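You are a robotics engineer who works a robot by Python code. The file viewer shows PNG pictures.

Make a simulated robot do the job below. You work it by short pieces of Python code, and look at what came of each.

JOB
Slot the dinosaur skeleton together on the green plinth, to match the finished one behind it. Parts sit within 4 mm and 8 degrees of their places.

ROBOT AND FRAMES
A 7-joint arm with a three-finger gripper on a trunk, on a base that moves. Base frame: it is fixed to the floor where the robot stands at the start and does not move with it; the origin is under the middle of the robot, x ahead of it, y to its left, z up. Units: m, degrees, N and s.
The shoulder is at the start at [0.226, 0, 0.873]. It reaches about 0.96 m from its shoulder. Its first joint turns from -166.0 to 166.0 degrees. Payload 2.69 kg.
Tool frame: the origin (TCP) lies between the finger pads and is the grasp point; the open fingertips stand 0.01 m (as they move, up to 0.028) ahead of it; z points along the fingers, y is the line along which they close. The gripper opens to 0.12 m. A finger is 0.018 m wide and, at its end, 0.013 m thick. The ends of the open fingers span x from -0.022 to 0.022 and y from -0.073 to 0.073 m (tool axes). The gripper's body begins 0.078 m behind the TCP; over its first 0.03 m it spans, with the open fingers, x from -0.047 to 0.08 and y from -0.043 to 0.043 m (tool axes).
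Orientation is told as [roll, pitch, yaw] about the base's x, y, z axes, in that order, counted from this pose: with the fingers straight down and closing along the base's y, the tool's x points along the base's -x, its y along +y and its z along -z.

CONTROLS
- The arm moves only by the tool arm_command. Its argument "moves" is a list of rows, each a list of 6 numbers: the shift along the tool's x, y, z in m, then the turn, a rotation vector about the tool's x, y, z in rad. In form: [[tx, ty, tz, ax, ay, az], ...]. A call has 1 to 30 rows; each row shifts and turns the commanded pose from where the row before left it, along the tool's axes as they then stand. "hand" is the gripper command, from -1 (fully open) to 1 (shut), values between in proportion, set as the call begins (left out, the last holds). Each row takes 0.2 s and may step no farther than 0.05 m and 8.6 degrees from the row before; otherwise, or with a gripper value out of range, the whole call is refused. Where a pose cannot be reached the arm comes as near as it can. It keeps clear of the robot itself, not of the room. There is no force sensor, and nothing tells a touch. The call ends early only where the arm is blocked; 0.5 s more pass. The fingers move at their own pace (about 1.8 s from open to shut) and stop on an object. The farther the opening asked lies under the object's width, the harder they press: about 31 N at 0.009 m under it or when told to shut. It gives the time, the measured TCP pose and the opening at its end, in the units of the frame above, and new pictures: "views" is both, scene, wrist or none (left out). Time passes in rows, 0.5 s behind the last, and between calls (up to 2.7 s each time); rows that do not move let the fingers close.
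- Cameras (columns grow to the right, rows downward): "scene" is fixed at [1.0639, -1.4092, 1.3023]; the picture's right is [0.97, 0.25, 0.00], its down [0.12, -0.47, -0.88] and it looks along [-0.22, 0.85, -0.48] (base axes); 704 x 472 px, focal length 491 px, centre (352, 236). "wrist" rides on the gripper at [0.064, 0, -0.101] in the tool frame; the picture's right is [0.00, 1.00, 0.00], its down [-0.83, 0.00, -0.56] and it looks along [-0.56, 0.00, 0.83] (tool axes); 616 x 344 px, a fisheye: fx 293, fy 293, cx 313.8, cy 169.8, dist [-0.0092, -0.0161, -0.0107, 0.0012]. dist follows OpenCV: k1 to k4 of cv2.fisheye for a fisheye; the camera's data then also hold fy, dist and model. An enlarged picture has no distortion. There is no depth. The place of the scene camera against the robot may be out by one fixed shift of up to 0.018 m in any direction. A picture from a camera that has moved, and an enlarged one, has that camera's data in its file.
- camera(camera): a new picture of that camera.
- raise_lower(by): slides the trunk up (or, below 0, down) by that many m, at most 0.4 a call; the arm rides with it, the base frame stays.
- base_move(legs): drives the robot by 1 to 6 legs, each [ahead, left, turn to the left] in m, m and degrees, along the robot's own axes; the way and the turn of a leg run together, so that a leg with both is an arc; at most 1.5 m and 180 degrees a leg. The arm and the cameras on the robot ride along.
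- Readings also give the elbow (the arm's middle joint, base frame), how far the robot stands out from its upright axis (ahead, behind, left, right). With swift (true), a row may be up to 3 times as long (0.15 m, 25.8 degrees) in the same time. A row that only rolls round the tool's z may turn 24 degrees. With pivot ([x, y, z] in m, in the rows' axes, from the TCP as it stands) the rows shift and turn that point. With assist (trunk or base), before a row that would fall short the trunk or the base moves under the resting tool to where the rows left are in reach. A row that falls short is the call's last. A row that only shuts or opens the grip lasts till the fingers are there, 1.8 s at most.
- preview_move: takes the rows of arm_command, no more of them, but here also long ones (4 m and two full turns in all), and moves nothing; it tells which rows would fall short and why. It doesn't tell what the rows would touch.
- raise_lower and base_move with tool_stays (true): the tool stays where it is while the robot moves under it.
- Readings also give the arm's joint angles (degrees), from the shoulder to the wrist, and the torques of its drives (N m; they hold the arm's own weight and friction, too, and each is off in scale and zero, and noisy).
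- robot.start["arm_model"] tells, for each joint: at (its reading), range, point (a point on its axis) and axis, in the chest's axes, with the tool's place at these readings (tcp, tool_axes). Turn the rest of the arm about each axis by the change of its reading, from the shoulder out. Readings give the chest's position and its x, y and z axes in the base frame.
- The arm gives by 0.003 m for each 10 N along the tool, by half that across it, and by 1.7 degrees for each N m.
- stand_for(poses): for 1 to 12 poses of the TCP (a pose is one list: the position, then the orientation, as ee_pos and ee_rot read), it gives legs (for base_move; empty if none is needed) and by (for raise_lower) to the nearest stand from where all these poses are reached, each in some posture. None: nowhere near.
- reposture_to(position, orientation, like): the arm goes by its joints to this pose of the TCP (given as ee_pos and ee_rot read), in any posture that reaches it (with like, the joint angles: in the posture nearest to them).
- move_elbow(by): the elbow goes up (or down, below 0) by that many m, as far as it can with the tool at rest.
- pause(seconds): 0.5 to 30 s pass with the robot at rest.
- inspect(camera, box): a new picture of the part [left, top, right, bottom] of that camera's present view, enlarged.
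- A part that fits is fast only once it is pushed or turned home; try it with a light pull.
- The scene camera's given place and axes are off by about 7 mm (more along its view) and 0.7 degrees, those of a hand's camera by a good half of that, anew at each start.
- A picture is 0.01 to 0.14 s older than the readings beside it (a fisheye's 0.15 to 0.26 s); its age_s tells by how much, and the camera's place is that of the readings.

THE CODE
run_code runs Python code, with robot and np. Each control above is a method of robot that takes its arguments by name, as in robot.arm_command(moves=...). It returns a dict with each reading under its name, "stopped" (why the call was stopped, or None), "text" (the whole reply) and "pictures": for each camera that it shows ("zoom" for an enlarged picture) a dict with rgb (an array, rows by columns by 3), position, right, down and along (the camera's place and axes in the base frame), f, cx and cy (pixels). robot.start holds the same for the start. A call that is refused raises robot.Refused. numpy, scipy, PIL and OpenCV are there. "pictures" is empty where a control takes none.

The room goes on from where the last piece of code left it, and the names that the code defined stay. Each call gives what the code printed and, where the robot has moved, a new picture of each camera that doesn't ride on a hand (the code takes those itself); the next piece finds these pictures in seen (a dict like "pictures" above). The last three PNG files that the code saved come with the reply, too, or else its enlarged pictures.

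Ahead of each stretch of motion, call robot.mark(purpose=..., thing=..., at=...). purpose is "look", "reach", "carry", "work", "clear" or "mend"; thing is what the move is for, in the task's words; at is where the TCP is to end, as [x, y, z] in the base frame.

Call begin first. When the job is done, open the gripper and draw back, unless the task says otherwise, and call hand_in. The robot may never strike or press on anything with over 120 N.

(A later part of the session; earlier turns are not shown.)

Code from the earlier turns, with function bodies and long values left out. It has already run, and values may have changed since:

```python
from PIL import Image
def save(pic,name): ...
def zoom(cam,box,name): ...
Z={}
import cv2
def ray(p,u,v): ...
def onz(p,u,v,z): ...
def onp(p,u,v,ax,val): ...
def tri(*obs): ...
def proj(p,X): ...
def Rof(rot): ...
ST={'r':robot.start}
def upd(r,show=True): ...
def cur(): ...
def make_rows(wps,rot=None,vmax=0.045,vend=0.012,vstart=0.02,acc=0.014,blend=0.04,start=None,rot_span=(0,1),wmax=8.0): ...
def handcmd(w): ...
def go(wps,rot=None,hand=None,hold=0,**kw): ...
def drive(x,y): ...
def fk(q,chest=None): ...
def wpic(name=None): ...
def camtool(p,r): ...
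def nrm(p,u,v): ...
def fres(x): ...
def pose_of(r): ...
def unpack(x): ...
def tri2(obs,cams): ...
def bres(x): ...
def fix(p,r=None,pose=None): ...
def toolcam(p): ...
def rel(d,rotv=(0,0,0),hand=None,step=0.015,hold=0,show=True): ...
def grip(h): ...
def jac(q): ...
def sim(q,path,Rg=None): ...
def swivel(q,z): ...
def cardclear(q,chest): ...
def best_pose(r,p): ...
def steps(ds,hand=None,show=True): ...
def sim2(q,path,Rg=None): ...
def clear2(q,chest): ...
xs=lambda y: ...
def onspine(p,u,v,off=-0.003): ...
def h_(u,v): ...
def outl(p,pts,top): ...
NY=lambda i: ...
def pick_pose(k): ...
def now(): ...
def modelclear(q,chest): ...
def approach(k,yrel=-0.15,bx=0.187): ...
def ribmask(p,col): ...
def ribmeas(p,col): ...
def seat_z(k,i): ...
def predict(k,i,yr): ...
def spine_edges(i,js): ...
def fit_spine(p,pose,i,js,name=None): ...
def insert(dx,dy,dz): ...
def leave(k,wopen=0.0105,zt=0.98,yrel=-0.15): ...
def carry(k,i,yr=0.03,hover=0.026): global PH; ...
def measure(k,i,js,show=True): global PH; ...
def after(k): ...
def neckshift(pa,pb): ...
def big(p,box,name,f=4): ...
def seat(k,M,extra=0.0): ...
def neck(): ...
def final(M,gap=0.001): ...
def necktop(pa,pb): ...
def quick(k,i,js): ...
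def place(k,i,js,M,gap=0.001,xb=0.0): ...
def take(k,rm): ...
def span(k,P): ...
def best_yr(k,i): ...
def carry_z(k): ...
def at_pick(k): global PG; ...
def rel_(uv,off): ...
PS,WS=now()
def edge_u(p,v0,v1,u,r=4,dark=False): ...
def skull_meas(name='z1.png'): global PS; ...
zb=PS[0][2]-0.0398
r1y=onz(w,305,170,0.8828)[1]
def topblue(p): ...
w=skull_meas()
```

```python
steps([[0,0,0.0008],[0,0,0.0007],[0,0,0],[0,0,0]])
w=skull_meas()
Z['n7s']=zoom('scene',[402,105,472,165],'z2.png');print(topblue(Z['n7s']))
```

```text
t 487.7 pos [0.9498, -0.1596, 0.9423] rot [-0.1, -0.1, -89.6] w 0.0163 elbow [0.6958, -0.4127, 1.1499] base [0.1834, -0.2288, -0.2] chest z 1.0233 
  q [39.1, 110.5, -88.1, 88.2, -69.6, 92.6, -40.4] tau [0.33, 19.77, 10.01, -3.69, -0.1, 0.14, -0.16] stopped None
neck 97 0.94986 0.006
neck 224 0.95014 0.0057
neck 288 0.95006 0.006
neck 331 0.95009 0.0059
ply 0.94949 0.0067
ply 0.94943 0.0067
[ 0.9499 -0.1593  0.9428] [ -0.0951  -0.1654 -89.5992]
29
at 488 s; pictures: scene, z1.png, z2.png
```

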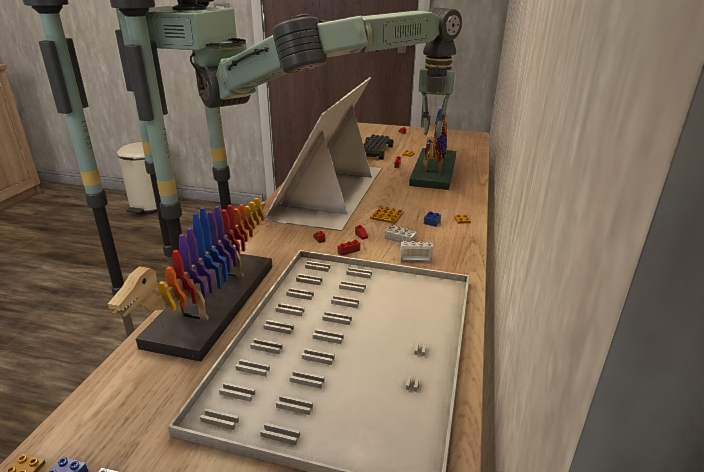

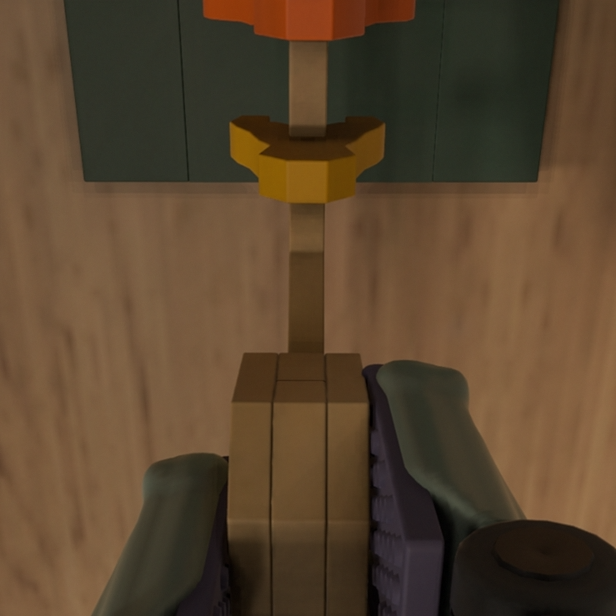

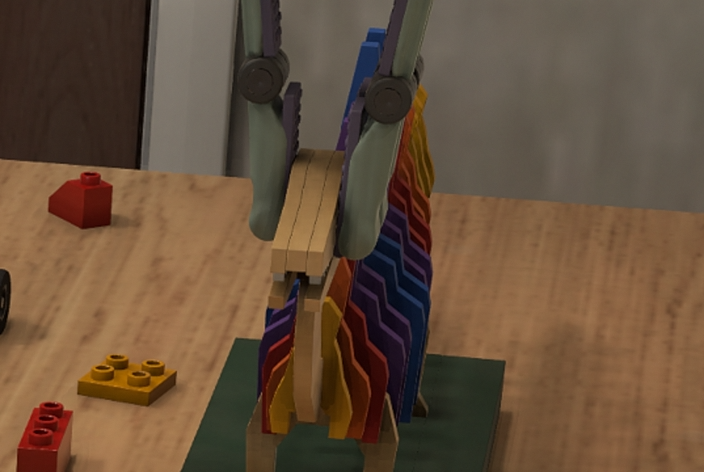

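```python
def skull_off():
    global PS
    PS,_=now();p=robot.inspect(camera='wrist',box=[265,10,365,170])['pictures']['zoom'];Z['n3']=p;w=fix(p,pose=PS);zb=PS[0][2]-0.0398;o=[]
    for y_,z_ in [(-0.130,0.8655),(-0.139,0.872),(-0.1425,0.877)]:
        q=proj(w,[[PS[0][0]-0.003,y_,z_],[PS[0][0]+0.003,y_,z_]]);v=min(int(q[0][1]),343)
        ul,ur=edge_u(p,v-6,v+6,int(round(q[0][0])),r=8),edge_u(p,v-6,v+6,int(round(q[1][0])),r=8);o.append((onz(w,ul,v,z_)[0]+onz(w,ur,v,z_)[0])/2)
    ul,ur=edge_u(p,356,362,278,dark=True),edge_u(p,356,362,326,dark=True);pl=(onz(w,ul,359,zb+0.002)[0]+onz(w,ur,359,zb+0.002)[0])/2
    sp=robot.inspect(camera='scene',box=[402,105,472,165])['pictures']['zoom'];Z['ns']=sp
    print('  neck-ply mm',np.round((np.array(o)-pl)*1000,2),'blue top',topblue(sp),'z',PS[0][2].round(4));return o[-1]-pl+0.00012,topblue(sp)
steps([[0.00035,0,0],[0.0003,0,0],[0,0,0],[0,0,0]],show=False)
off,tb_=skull_off()
if abs(off)<0.00035:
    steps([[off*0.7,0,-0.001],[0,0,-0.001],[0,0,-0.001],[0,0,-0.0005],[0,0,0],[0,0,0]]);off,tb_=skull_off()
save(Z['n3'],'z1.png');save(Z['ns'],'z2.png')
```

```text
neck-ply mm [0.4  0.47 0.51] blue top 29 z 0.9429
at 489 s; pictures: scene, z1.png, z2.png
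```

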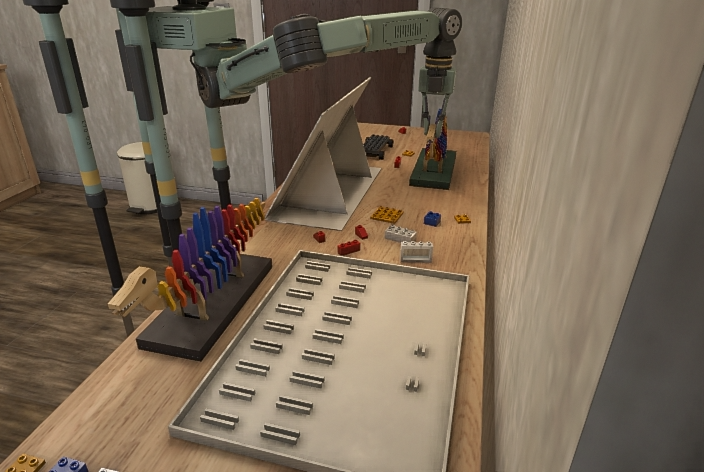

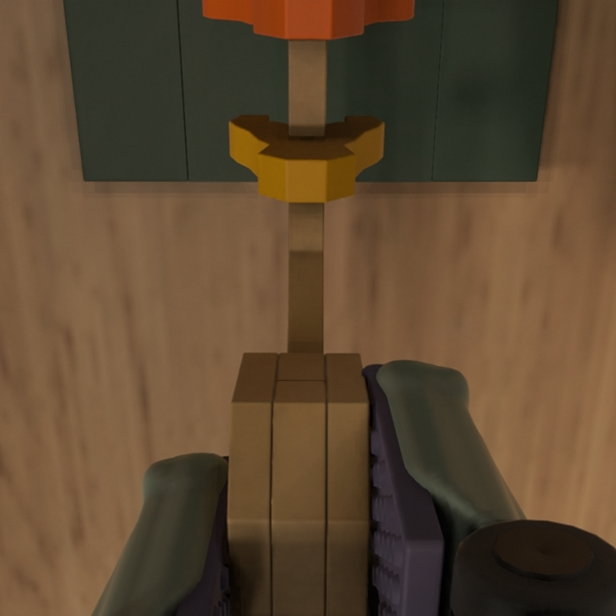

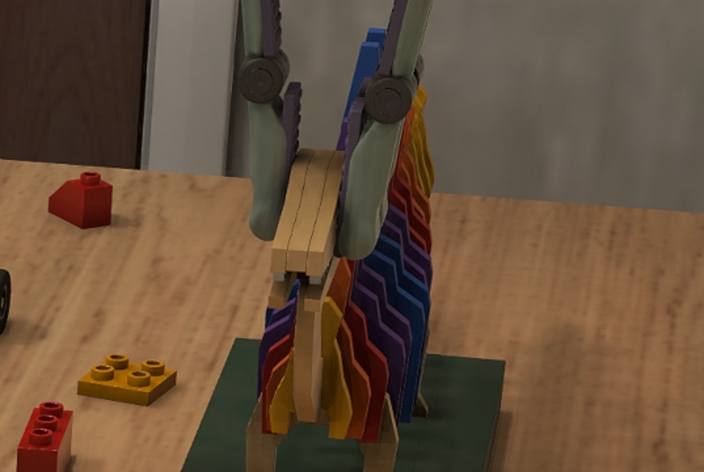

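```python
steps([[0,0,-0.0006],[0,0,-0.0006],[0,0,0],[0,0,0]],show=False)
off,tb_=skull_off()
if abs(off)<0.0003:
    steps([[0,0,-0.001],[0,0,-0.001],[0,0,-0.001],[0,0,0],[0,0,0]]);off,tb_=skull_off()
save(Z['n3'],'z1.png');save(Z['ns'],'z2.png')
```

```text
neck-ply mm [0.38 0.44 0.49] blue top 29 z 0.9413
at 490 s; pictures: scene, z1.png, z2.png
```

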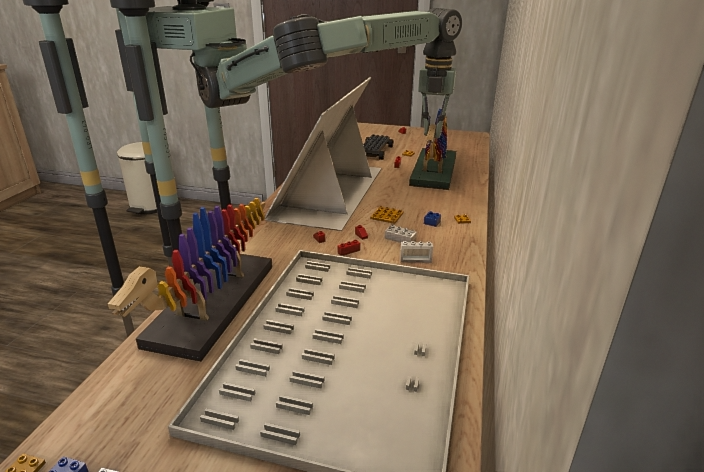

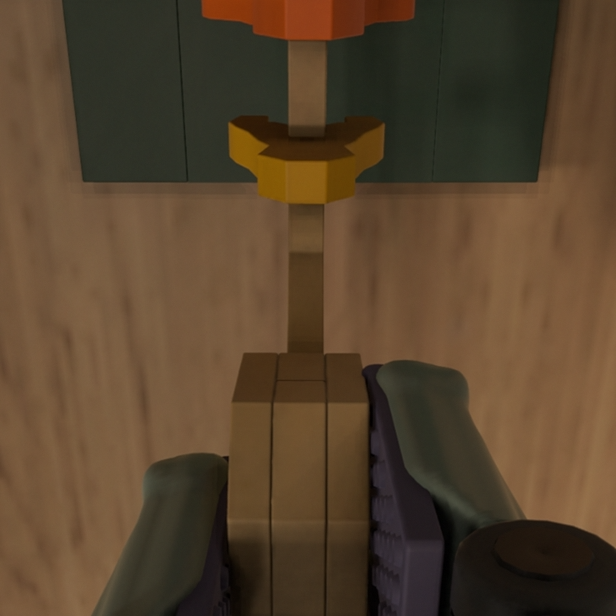

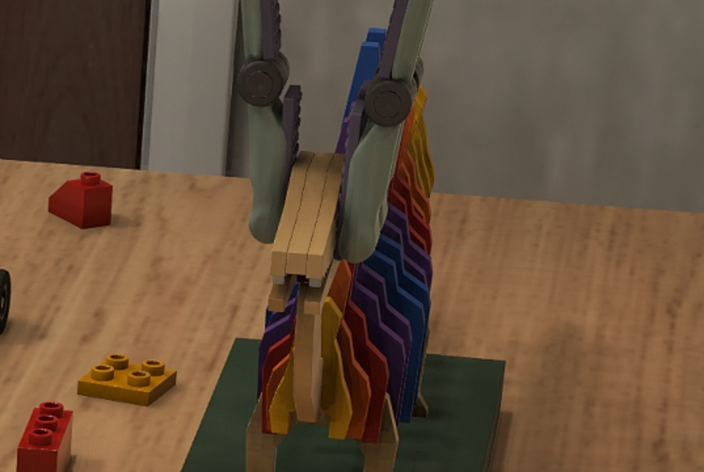

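```python
steps([[0.0003,0,0.0002],[0.0002,0,0],[0,0,0],[0,0,0]],show=False)
off,tb_=skull_off()
if abs(off)<0.0003:
    steps([[0,0,-0.001],[0,0,-0.001],[0,0,-0.001],[0,0,0],[0,0,0]]);off,tb_=skull_off()
save(Z['n3'],'z1.png');save(Z['ns'],'z2.png')
```

```text
neck-ply mm [-0.57 -0.61 -0.6 ] blue top 29 z 0.9412
at 490 s; pictures: scene, z1.png, z2.png
```

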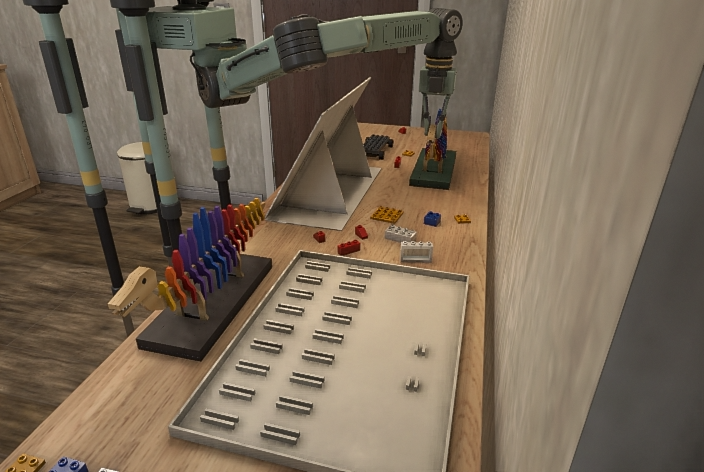

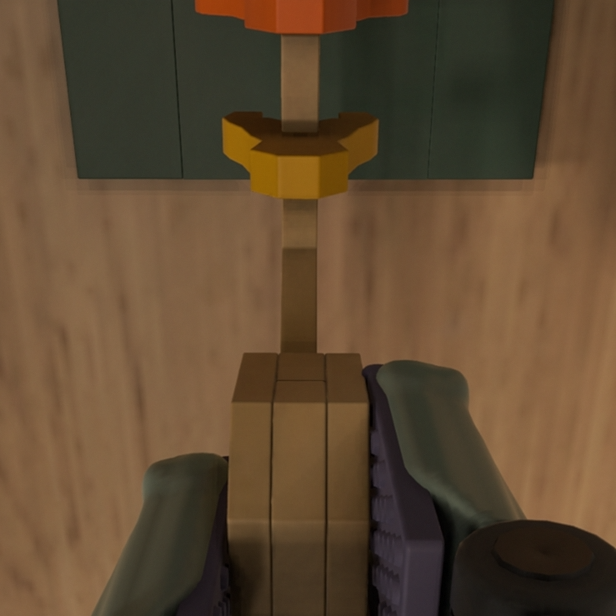

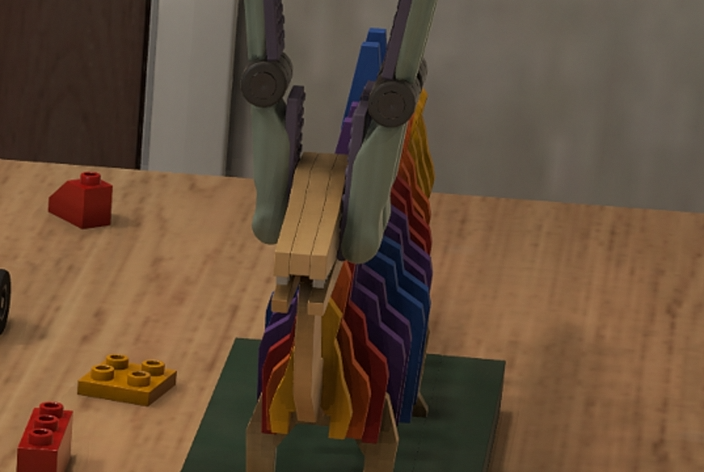

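```python
steps([[-0.0002,0,-0.0008],[-0.0001,0,-0.0007],[0,0,-0.0007],[0,0,0],[0,0,0]])
off,tb_=skull_off()
save(Z['n3'],'z1.png');save(Z['ns'],'z2.png')
```

```text
t 491.5 pos [0.9515, -0.1611, 0.941] rot [-0.1, -0.3, -89.6] w 0.0163 elbow [0.6954, -0.413, 1.1482] base [0.1834, -0.2288, -0.2] chest z 1.0233 
  q [39.1, 110.3, -88.3, 88.1, -69.9, 92.5, -40.6] tau [0.04, 18.93, 9.39, -3.23, 0.0, 0.0, -0.12] stopped None
  neck-ply mm [-0.52 -0.52 -0.47] blue top 25 z 0.9404
at 492 s; pictures: scene, z1.png, z2.png
```

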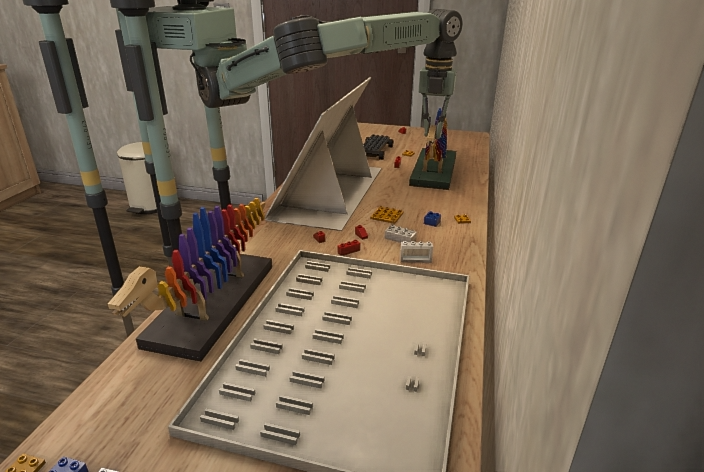

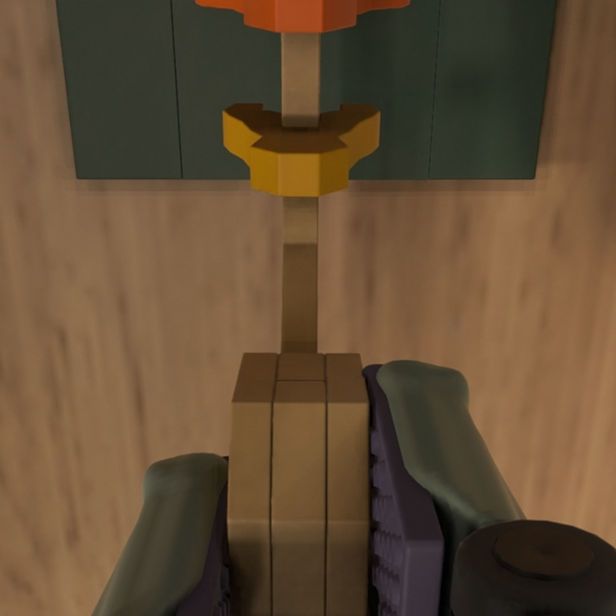

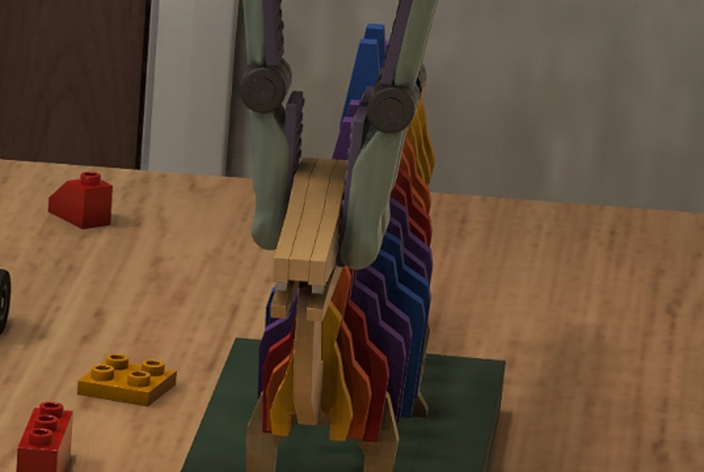

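```python
robot.mark(purpose='mend',thing='skull',at=[0.950,-0.161,0.9425])
steps([[0,0,0.002],[0,0,0.002],[-0.002,0,0.001],[0,0,0],[0.0009,0,-0.001],[0.0009,0,-0.001],[0,0,0],[0,0,0]])
off,tb_=skull_off()
save(Z['n3'],'z1.png');big(Z['ns'],(240,230,370,360),'z2.png',5)
```

```text
t 493.2 pos [0.9507, -0.1606, 0.9431] rot [-0.2, -0.2, -89.6] w 0.0163 elbow [0.6945, -0.4114, 1.1496] base [0.1834, -0.2288, -0.2] chest z 1.0233 
  q [39.1, 110.5, -88.1, 88.1, -69.6, 92.7, -40.5] tau [0.75, 19.47, 9.89, -3.41, -0.08, 0.1, -0.15] stopped None
  neck-ply mm [0.38 0.49 0.53] blue top 29 z 0.9426
at 493 s; pictures: scene, z1.png, z2.png
```

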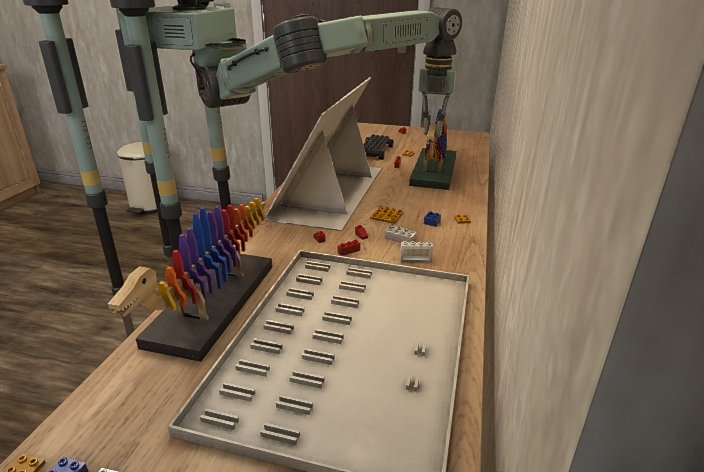

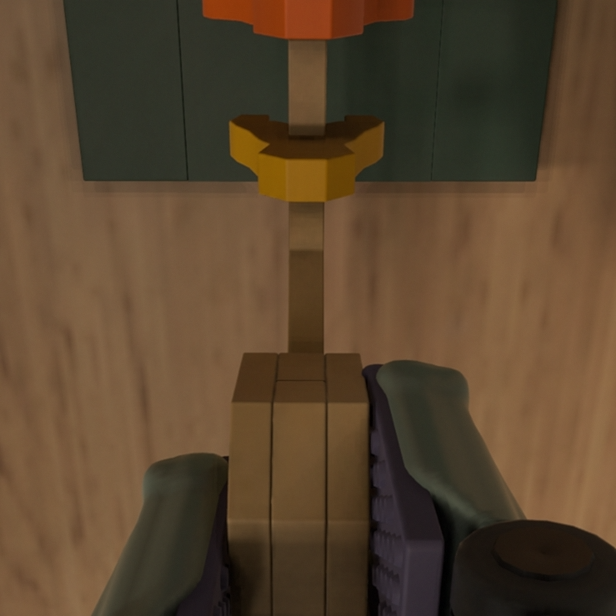

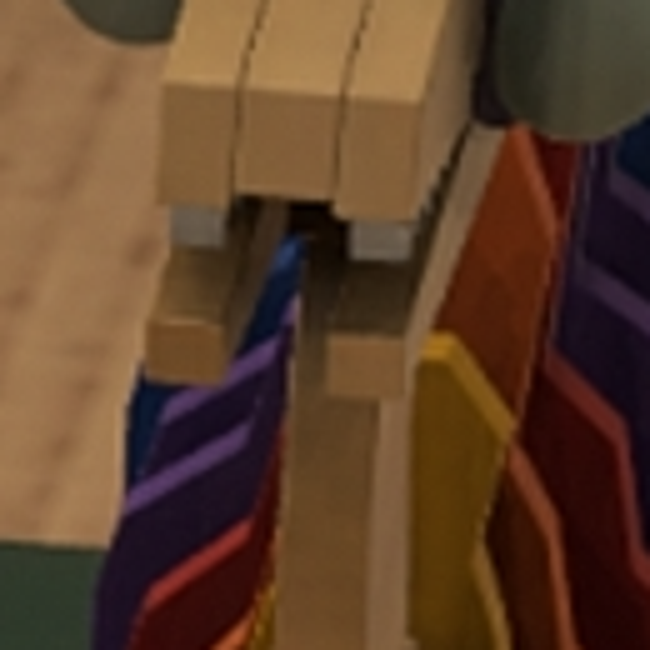

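```python
print(skull_off())
print(ST['r']['ee_pos'], ST['r']['ee_rot'])
```

```text
  neck-ply mm [0.38 0.49 0.54] blue top 29 z 0.9426
(np.float64(0.0006567969615414081), 29)
[0.9507, -0.1606, 0.9431] [-0.2, -0.2, -89.6]
at 493 s; pictures: 704_zoom.png, 705_zoom.png
```

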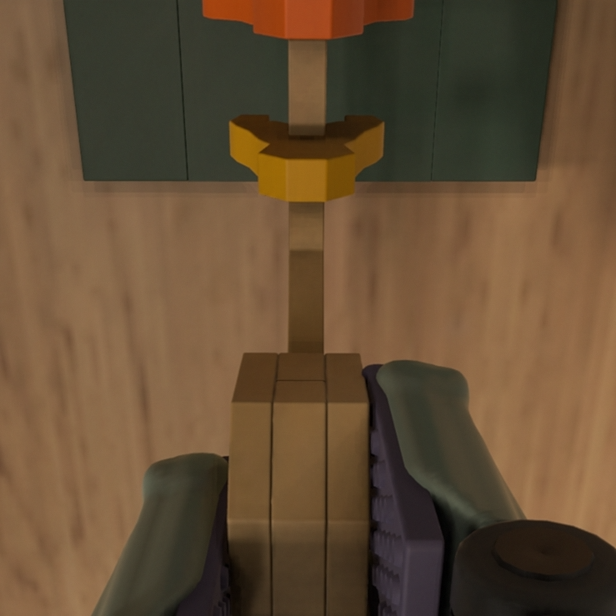

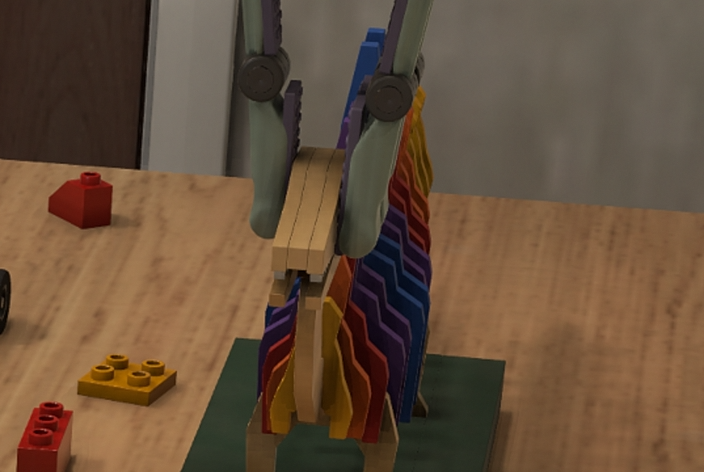

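```python
robot.mark(purpose='mend',thing='skull',at=[0.951,-0.1606,0.930])
steps([[-0.0015,0,0.0005],[0,0,0],[0.00175,0,-0.0005],[0,0,0],[0,0,0]])
print(skull_off())
print(ST['r']['joint_angles'] if 'joint_angles' in ST['r'] else ST['r'].keys())
```

```text
t 494.3 pos [0.9516, -0.1591, 0.9432] rot [-0.2, -0.2, -89.6] w 0.0163 elbow [0.6934, -0.4112, 1.15] base [0.1834, -0.2288, -0.2] chest z 1.0233 
  q [39.0, 110.5, -88.1, 87.9, -69.6, 92.7, -40.5] tau [0.5, 19.5, 9.81, -3.29, -0.13, 0.08, -0.13] stopped None
  neck-ply mm [0.29 0.29 0.34] blue top 29 z 0.9427
(np.float64(0.000464129499613377), 29)
dict_keys(['stopped', 'text', 'time', 'ee_pos', 'ee_rot', 'grip_width', 'joint angles', 'joint torques', 'elbow', "joints allow a turn about the tool's z of", 'trunk travel left (down, up)', 'robot x, y, heading', 'stands out', 'chest position', 'chest axes', 'pictures'])
at 494 s; pictures: scene, 708_zoom.png, 709_zoom.png
```

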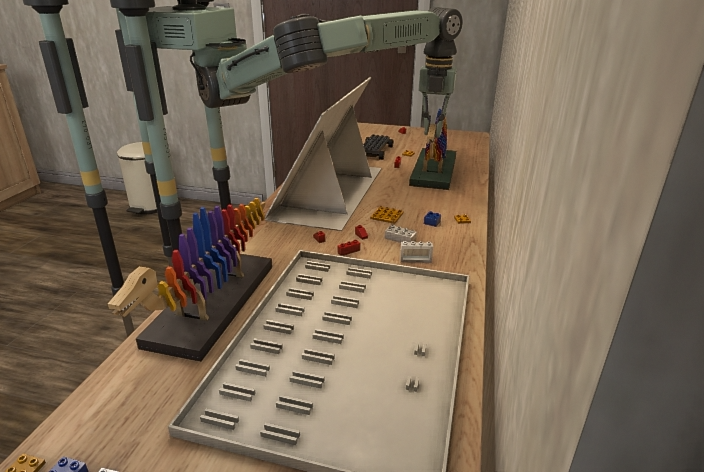

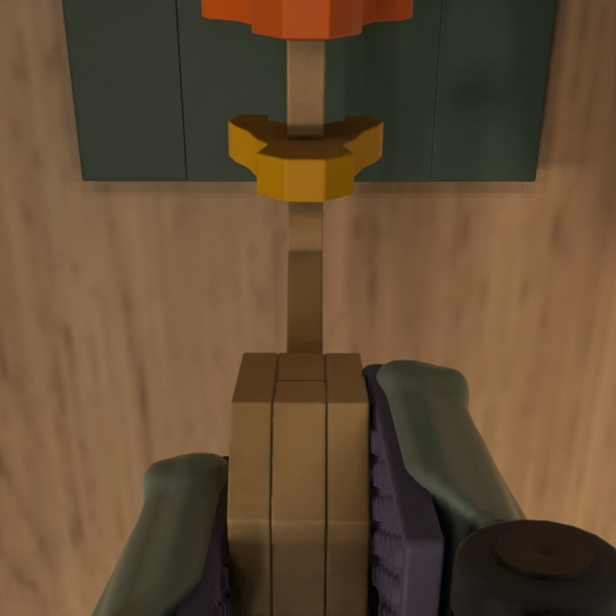

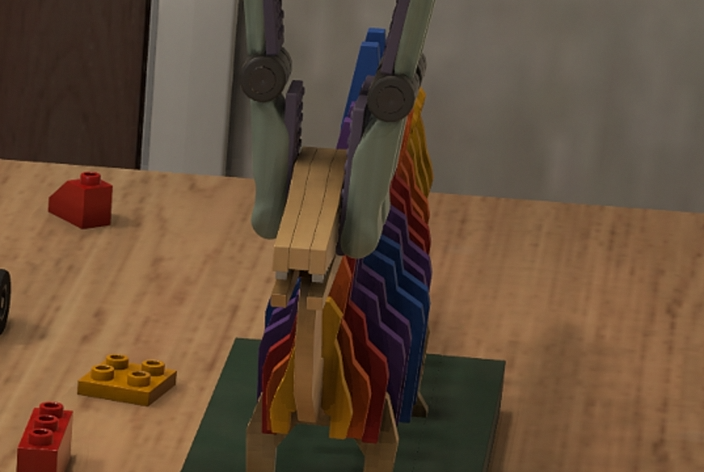

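```python
steps([[-0.0015,0,0.0005],[0,0,0],[0.00188,0,-0.0005],[0,0,0],[0,0,0]])
print(skull_off())
```

```text
t 495.4 pos [0.9507, -0.1612, 0.9416] rot [-0.2, -0.2, -89.6] w 0.0163 elbow [0.6927, -0.414, 1.1477] base [0.1834, -0.2288, -0.2] chest z 1.0233 
  q [39.1, 110.4, -88.2, 88.0, -69.7, 92.7, -40.6] tau [0.47, 19.96, 9.95, -3.28, -0.12, 0.05, -0.13] stopped None
  neck-ply mm [-0.27 -0.31 -0.26] blue top 29 z 0.9414
(np.float64(-0.00013946127086473593), 29)
at 495 s; pictures: scene, 713_zoom.png, 714_zoom.png
```

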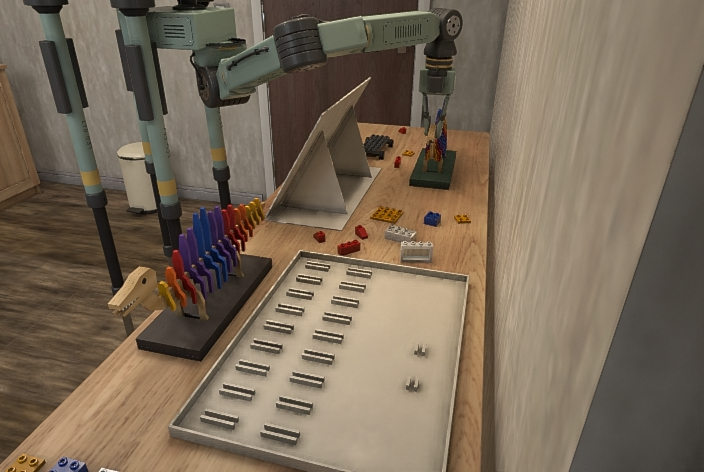

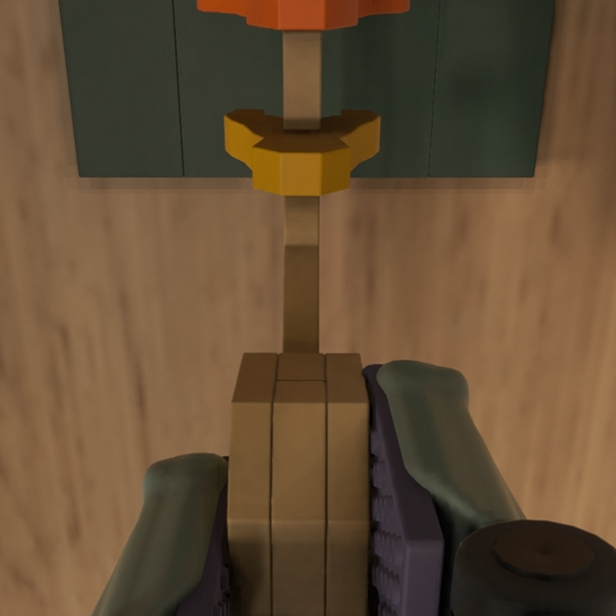

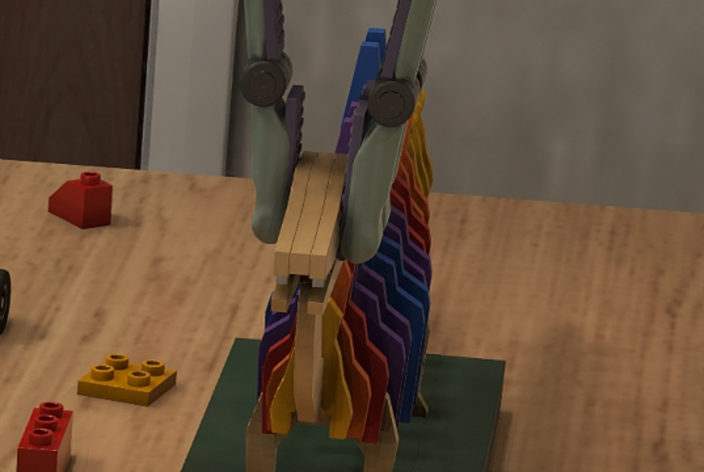

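```python
steps([[0,0,-0.0015],[0,0,0],[0,0,0]])
print(skull_off())
```

```text
t 496.1 pos [0.9506, -0.1612, 0.9411] rot [-0.2, -0.2, -89.6] w 0.0163 elbow [0.6927, -0.414, 1.1477] base [0.1834, -0.2288, -0.2] chest z 1.0234 
  q [39.1, 110.4, -88.2, 88.0, -69.8, 92.6, -40.6] tau [0.45, 18.82, 9.55, -3.49, -0.09, 0.16, -0.14] stopped None
  neck-ply mm [-0.31 -0.33 -0.28] blue top 29 z 0.9409
(np.float64(-0.00015666445657037465), 29)
at 496 s; pictures: scene, 718_zoom.png, 719_zoom.png
```

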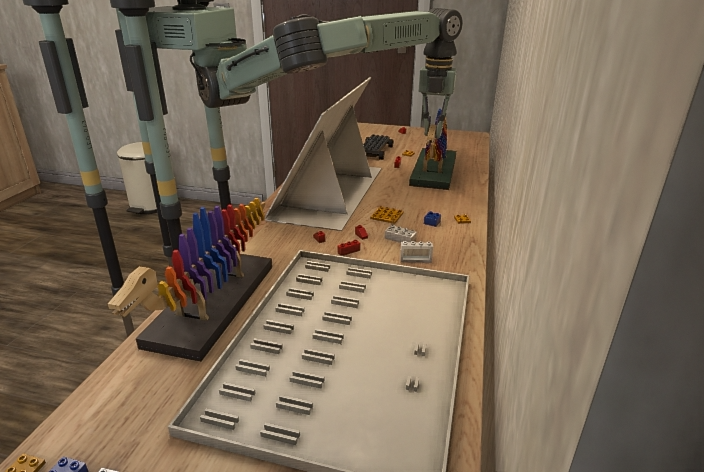

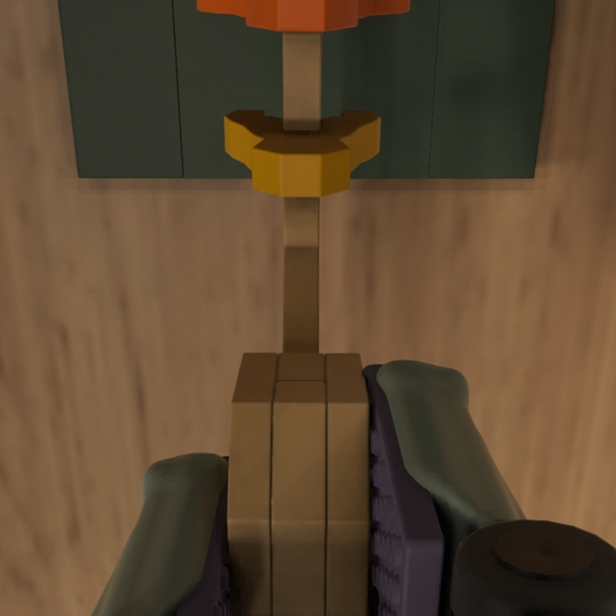

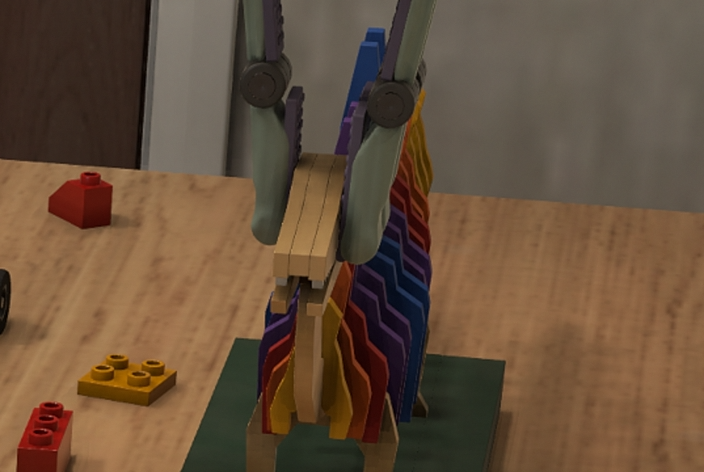

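```python
steps([[0,0,-0.0015],[0,0,0],[0,0,0]])
print(skull_off())
```

```text
t 496.9 pos [0.9503, -0.1605, 0.94] rot [0.0, -0.1, -89.7] w 0.0163 elbow [0.697, -0.4127, 1.15] base [0.1834, -0.2288, -0.2] chest z 1.0233 
  q [39.1, 110.3, -88.3, 88.1, -69.9, 92.5, -40.5] tau [0.28, 18.71, 9.38, -3.4, -0.03, 0.03, -0.17] stopped None
  neck-ply mm [-0.16 -0.22 -0.19] blue top 25 z 0.9401
(np.float64(-7.346468165437613e-05), 25)
at 497 s; pictures: scene, 723_zoom.png, 724_zoom.png
```

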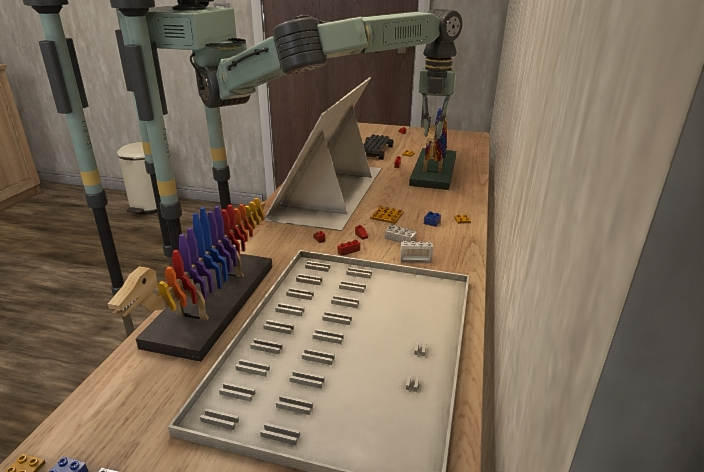

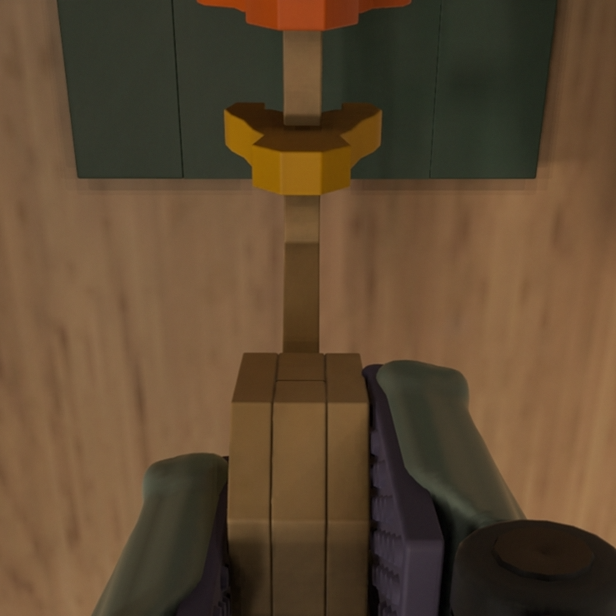

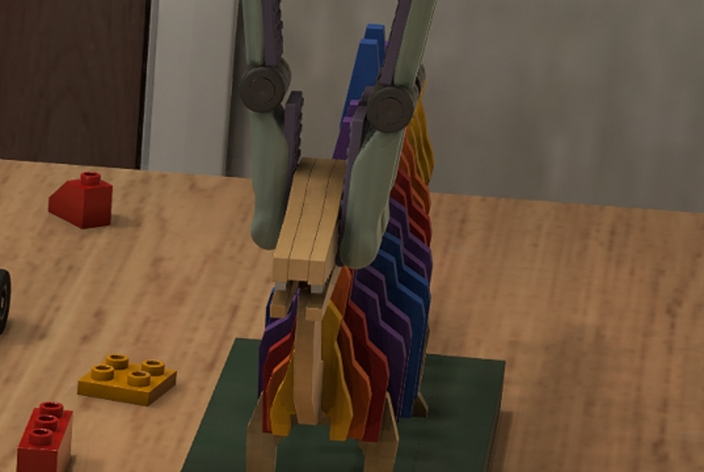

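```python
print([(k,(v['rgb'].shape if isinstance(v,dict) and 'rgb' in v else type(v))) for k,v in Z.items()])
import os,glob
print(os.getcwd());fs=sorted(glob.glob('*.png'),key=os.path.getmtime);print(len(fs),fs[-60:])
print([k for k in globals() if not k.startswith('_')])
```

```text
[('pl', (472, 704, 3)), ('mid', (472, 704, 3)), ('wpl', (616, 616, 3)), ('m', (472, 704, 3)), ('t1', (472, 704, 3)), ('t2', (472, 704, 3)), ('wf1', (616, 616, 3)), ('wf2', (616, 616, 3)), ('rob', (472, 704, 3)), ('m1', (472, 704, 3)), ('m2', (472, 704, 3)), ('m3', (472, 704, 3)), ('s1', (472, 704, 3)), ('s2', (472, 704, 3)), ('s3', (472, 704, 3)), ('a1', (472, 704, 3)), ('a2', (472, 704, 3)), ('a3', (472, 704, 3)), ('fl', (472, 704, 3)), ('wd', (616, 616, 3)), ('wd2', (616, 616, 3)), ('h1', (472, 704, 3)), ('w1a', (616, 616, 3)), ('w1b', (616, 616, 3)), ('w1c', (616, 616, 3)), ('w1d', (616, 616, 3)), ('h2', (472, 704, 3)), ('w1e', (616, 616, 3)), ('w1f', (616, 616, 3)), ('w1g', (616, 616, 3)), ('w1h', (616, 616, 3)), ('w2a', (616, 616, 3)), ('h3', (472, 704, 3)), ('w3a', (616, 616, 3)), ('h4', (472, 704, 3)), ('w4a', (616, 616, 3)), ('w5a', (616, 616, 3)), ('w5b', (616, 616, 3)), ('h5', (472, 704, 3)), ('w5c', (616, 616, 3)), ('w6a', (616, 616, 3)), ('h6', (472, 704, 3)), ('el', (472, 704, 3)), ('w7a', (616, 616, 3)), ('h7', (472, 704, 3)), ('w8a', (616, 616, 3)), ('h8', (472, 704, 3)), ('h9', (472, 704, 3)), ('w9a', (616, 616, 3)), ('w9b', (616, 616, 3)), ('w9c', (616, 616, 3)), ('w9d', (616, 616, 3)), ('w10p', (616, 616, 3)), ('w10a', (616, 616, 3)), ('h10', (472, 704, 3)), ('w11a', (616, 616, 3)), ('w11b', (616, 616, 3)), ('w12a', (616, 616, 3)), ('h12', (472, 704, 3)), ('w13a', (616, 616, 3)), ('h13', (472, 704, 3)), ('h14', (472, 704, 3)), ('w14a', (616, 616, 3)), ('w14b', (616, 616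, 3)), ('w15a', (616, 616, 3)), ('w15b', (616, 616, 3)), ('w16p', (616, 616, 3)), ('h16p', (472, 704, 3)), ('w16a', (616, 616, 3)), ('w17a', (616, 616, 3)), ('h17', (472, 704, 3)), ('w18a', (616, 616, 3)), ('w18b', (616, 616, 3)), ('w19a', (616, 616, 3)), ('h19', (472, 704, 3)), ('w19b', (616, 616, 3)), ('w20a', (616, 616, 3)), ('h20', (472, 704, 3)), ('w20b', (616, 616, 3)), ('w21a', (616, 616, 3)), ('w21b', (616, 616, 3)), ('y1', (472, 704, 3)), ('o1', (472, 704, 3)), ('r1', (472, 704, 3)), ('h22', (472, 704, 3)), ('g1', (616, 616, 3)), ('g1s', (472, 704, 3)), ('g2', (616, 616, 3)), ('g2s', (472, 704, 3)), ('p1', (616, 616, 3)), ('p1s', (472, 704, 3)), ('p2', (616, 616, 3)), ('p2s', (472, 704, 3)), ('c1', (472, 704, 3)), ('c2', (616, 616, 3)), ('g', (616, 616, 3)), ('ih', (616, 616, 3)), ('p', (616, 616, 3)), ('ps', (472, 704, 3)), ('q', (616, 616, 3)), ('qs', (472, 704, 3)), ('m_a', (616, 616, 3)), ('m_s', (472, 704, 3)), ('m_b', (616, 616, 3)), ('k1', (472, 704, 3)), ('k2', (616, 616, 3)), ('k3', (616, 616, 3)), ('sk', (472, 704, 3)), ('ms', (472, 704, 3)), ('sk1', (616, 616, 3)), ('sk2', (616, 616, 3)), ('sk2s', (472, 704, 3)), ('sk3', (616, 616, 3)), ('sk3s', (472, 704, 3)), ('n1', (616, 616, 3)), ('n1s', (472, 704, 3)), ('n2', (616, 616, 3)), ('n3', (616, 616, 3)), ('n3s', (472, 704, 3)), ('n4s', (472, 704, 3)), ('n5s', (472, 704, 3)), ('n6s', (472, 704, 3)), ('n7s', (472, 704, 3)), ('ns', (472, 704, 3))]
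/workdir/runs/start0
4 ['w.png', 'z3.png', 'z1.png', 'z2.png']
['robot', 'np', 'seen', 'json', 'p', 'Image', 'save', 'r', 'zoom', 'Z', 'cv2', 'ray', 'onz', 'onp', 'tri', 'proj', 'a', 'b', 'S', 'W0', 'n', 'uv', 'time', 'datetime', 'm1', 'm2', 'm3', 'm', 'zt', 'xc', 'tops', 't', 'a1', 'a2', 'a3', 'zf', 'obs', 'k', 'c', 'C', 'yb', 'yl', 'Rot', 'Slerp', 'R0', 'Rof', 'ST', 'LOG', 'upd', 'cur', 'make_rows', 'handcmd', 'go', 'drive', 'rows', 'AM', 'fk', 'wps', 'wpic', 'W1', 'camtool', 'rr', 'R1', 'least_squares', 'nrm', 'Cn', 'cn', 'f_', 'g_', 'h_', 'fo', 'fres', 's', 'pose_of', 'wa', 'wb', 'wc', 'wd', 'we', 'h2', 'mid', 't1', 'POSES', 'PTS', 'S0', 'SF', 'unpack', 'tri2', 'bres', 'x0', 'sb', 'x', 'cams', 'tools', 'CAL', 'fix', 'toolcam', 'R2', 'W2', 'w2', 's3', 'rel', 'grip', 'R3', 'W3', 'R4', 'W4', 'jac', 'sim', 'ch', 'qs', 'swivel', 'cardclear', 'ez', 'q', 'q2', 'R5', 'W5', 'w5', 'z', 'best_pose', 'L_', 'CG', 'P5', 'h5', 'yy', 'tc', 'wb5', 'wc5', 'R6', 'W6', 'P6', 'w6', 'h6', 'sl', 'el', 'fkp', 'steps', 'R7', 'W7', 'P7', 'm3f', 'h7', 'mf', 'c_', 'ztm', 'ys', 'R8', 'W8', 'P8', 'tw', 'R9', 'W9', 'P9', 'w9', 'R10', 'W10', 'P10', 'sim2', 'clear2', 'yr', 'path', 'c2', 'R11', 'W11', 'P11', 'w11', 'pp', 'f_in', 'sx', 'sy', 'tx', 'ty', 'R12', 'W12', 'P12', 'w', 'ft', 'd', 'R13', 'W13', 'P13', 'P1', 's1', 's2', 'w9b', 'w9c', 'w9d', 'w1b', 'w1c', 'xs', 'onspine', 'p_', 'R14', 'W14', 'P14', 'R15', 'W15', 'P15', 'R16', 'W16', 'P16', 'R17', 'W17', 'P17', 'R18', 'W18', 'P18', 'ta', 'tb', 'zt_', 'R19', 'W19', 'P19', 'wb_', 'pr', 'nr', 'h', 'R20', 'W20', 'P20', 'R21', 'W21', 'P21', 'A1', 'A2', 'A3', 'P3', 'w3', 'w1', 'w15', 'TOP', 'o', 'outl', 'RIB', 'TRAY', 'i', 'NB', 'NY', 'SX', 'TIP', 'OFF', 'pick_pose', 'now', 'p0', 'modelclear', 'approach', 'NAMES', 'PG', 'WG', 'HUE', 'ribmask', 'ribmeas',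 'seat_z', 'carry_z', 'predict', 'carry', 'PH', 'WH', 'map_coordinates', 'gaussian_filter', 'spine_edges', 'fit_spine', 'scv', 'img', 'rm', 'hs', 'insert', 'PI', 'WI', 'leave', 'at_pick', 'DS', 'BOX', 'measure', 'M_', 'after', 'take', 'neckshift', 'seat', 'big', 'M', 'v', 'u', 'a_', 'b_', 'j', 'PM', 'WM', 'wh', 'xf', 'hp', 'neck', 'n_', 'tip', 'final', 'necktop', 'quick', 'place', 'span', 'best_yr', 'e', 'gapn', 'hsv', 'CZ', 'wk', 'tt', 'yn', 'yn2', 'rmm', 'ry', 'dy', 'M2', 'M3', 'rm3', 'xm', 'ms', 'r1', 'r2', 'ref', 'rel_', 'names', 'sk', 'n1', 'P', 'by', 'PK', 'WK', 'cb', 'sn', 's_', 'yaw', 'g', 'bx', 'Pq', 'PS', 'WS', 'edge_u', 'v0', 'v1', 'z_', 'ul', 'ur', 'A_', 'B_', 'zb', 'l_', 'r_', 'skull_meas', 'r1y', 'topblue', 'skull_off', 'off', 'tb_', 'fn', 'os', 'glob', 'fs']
at 497 s; pictures: none, as the robot has not moved
```

```python
def mont(keys,name,cols=2):
    ims=[Z[k]['rgb'] for k in keys];H=max(i.shape[0] for i in ims);W=max(i.shape[1] for i in ims)
    rows=(len(ims)+cols-1)//cols;M=np.zeros((rows*H,cols*W,3),np.uint8)
    for n,i in enumerate(ims):
        r,c=divmod(n,cols);M[r*H:r*H+i.shape[0],c*W:c*W+i.shape[1]]=i
        cv2.putText(M,keys[n],(c*W+5,r*H+20),0,0.7,(255,255,0),2)
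    Image.fromarray(M).save(name)
mont(['sk','ms','sk1','sk2'],'z1.png');mont(['sk3','sk3s','n1','n1s'],'z2.png');mont(['k1','k2','k3','n2'],'z3.png')
```

```text
at 497 s; pictures: z1.png, z2.png, z3.png
```

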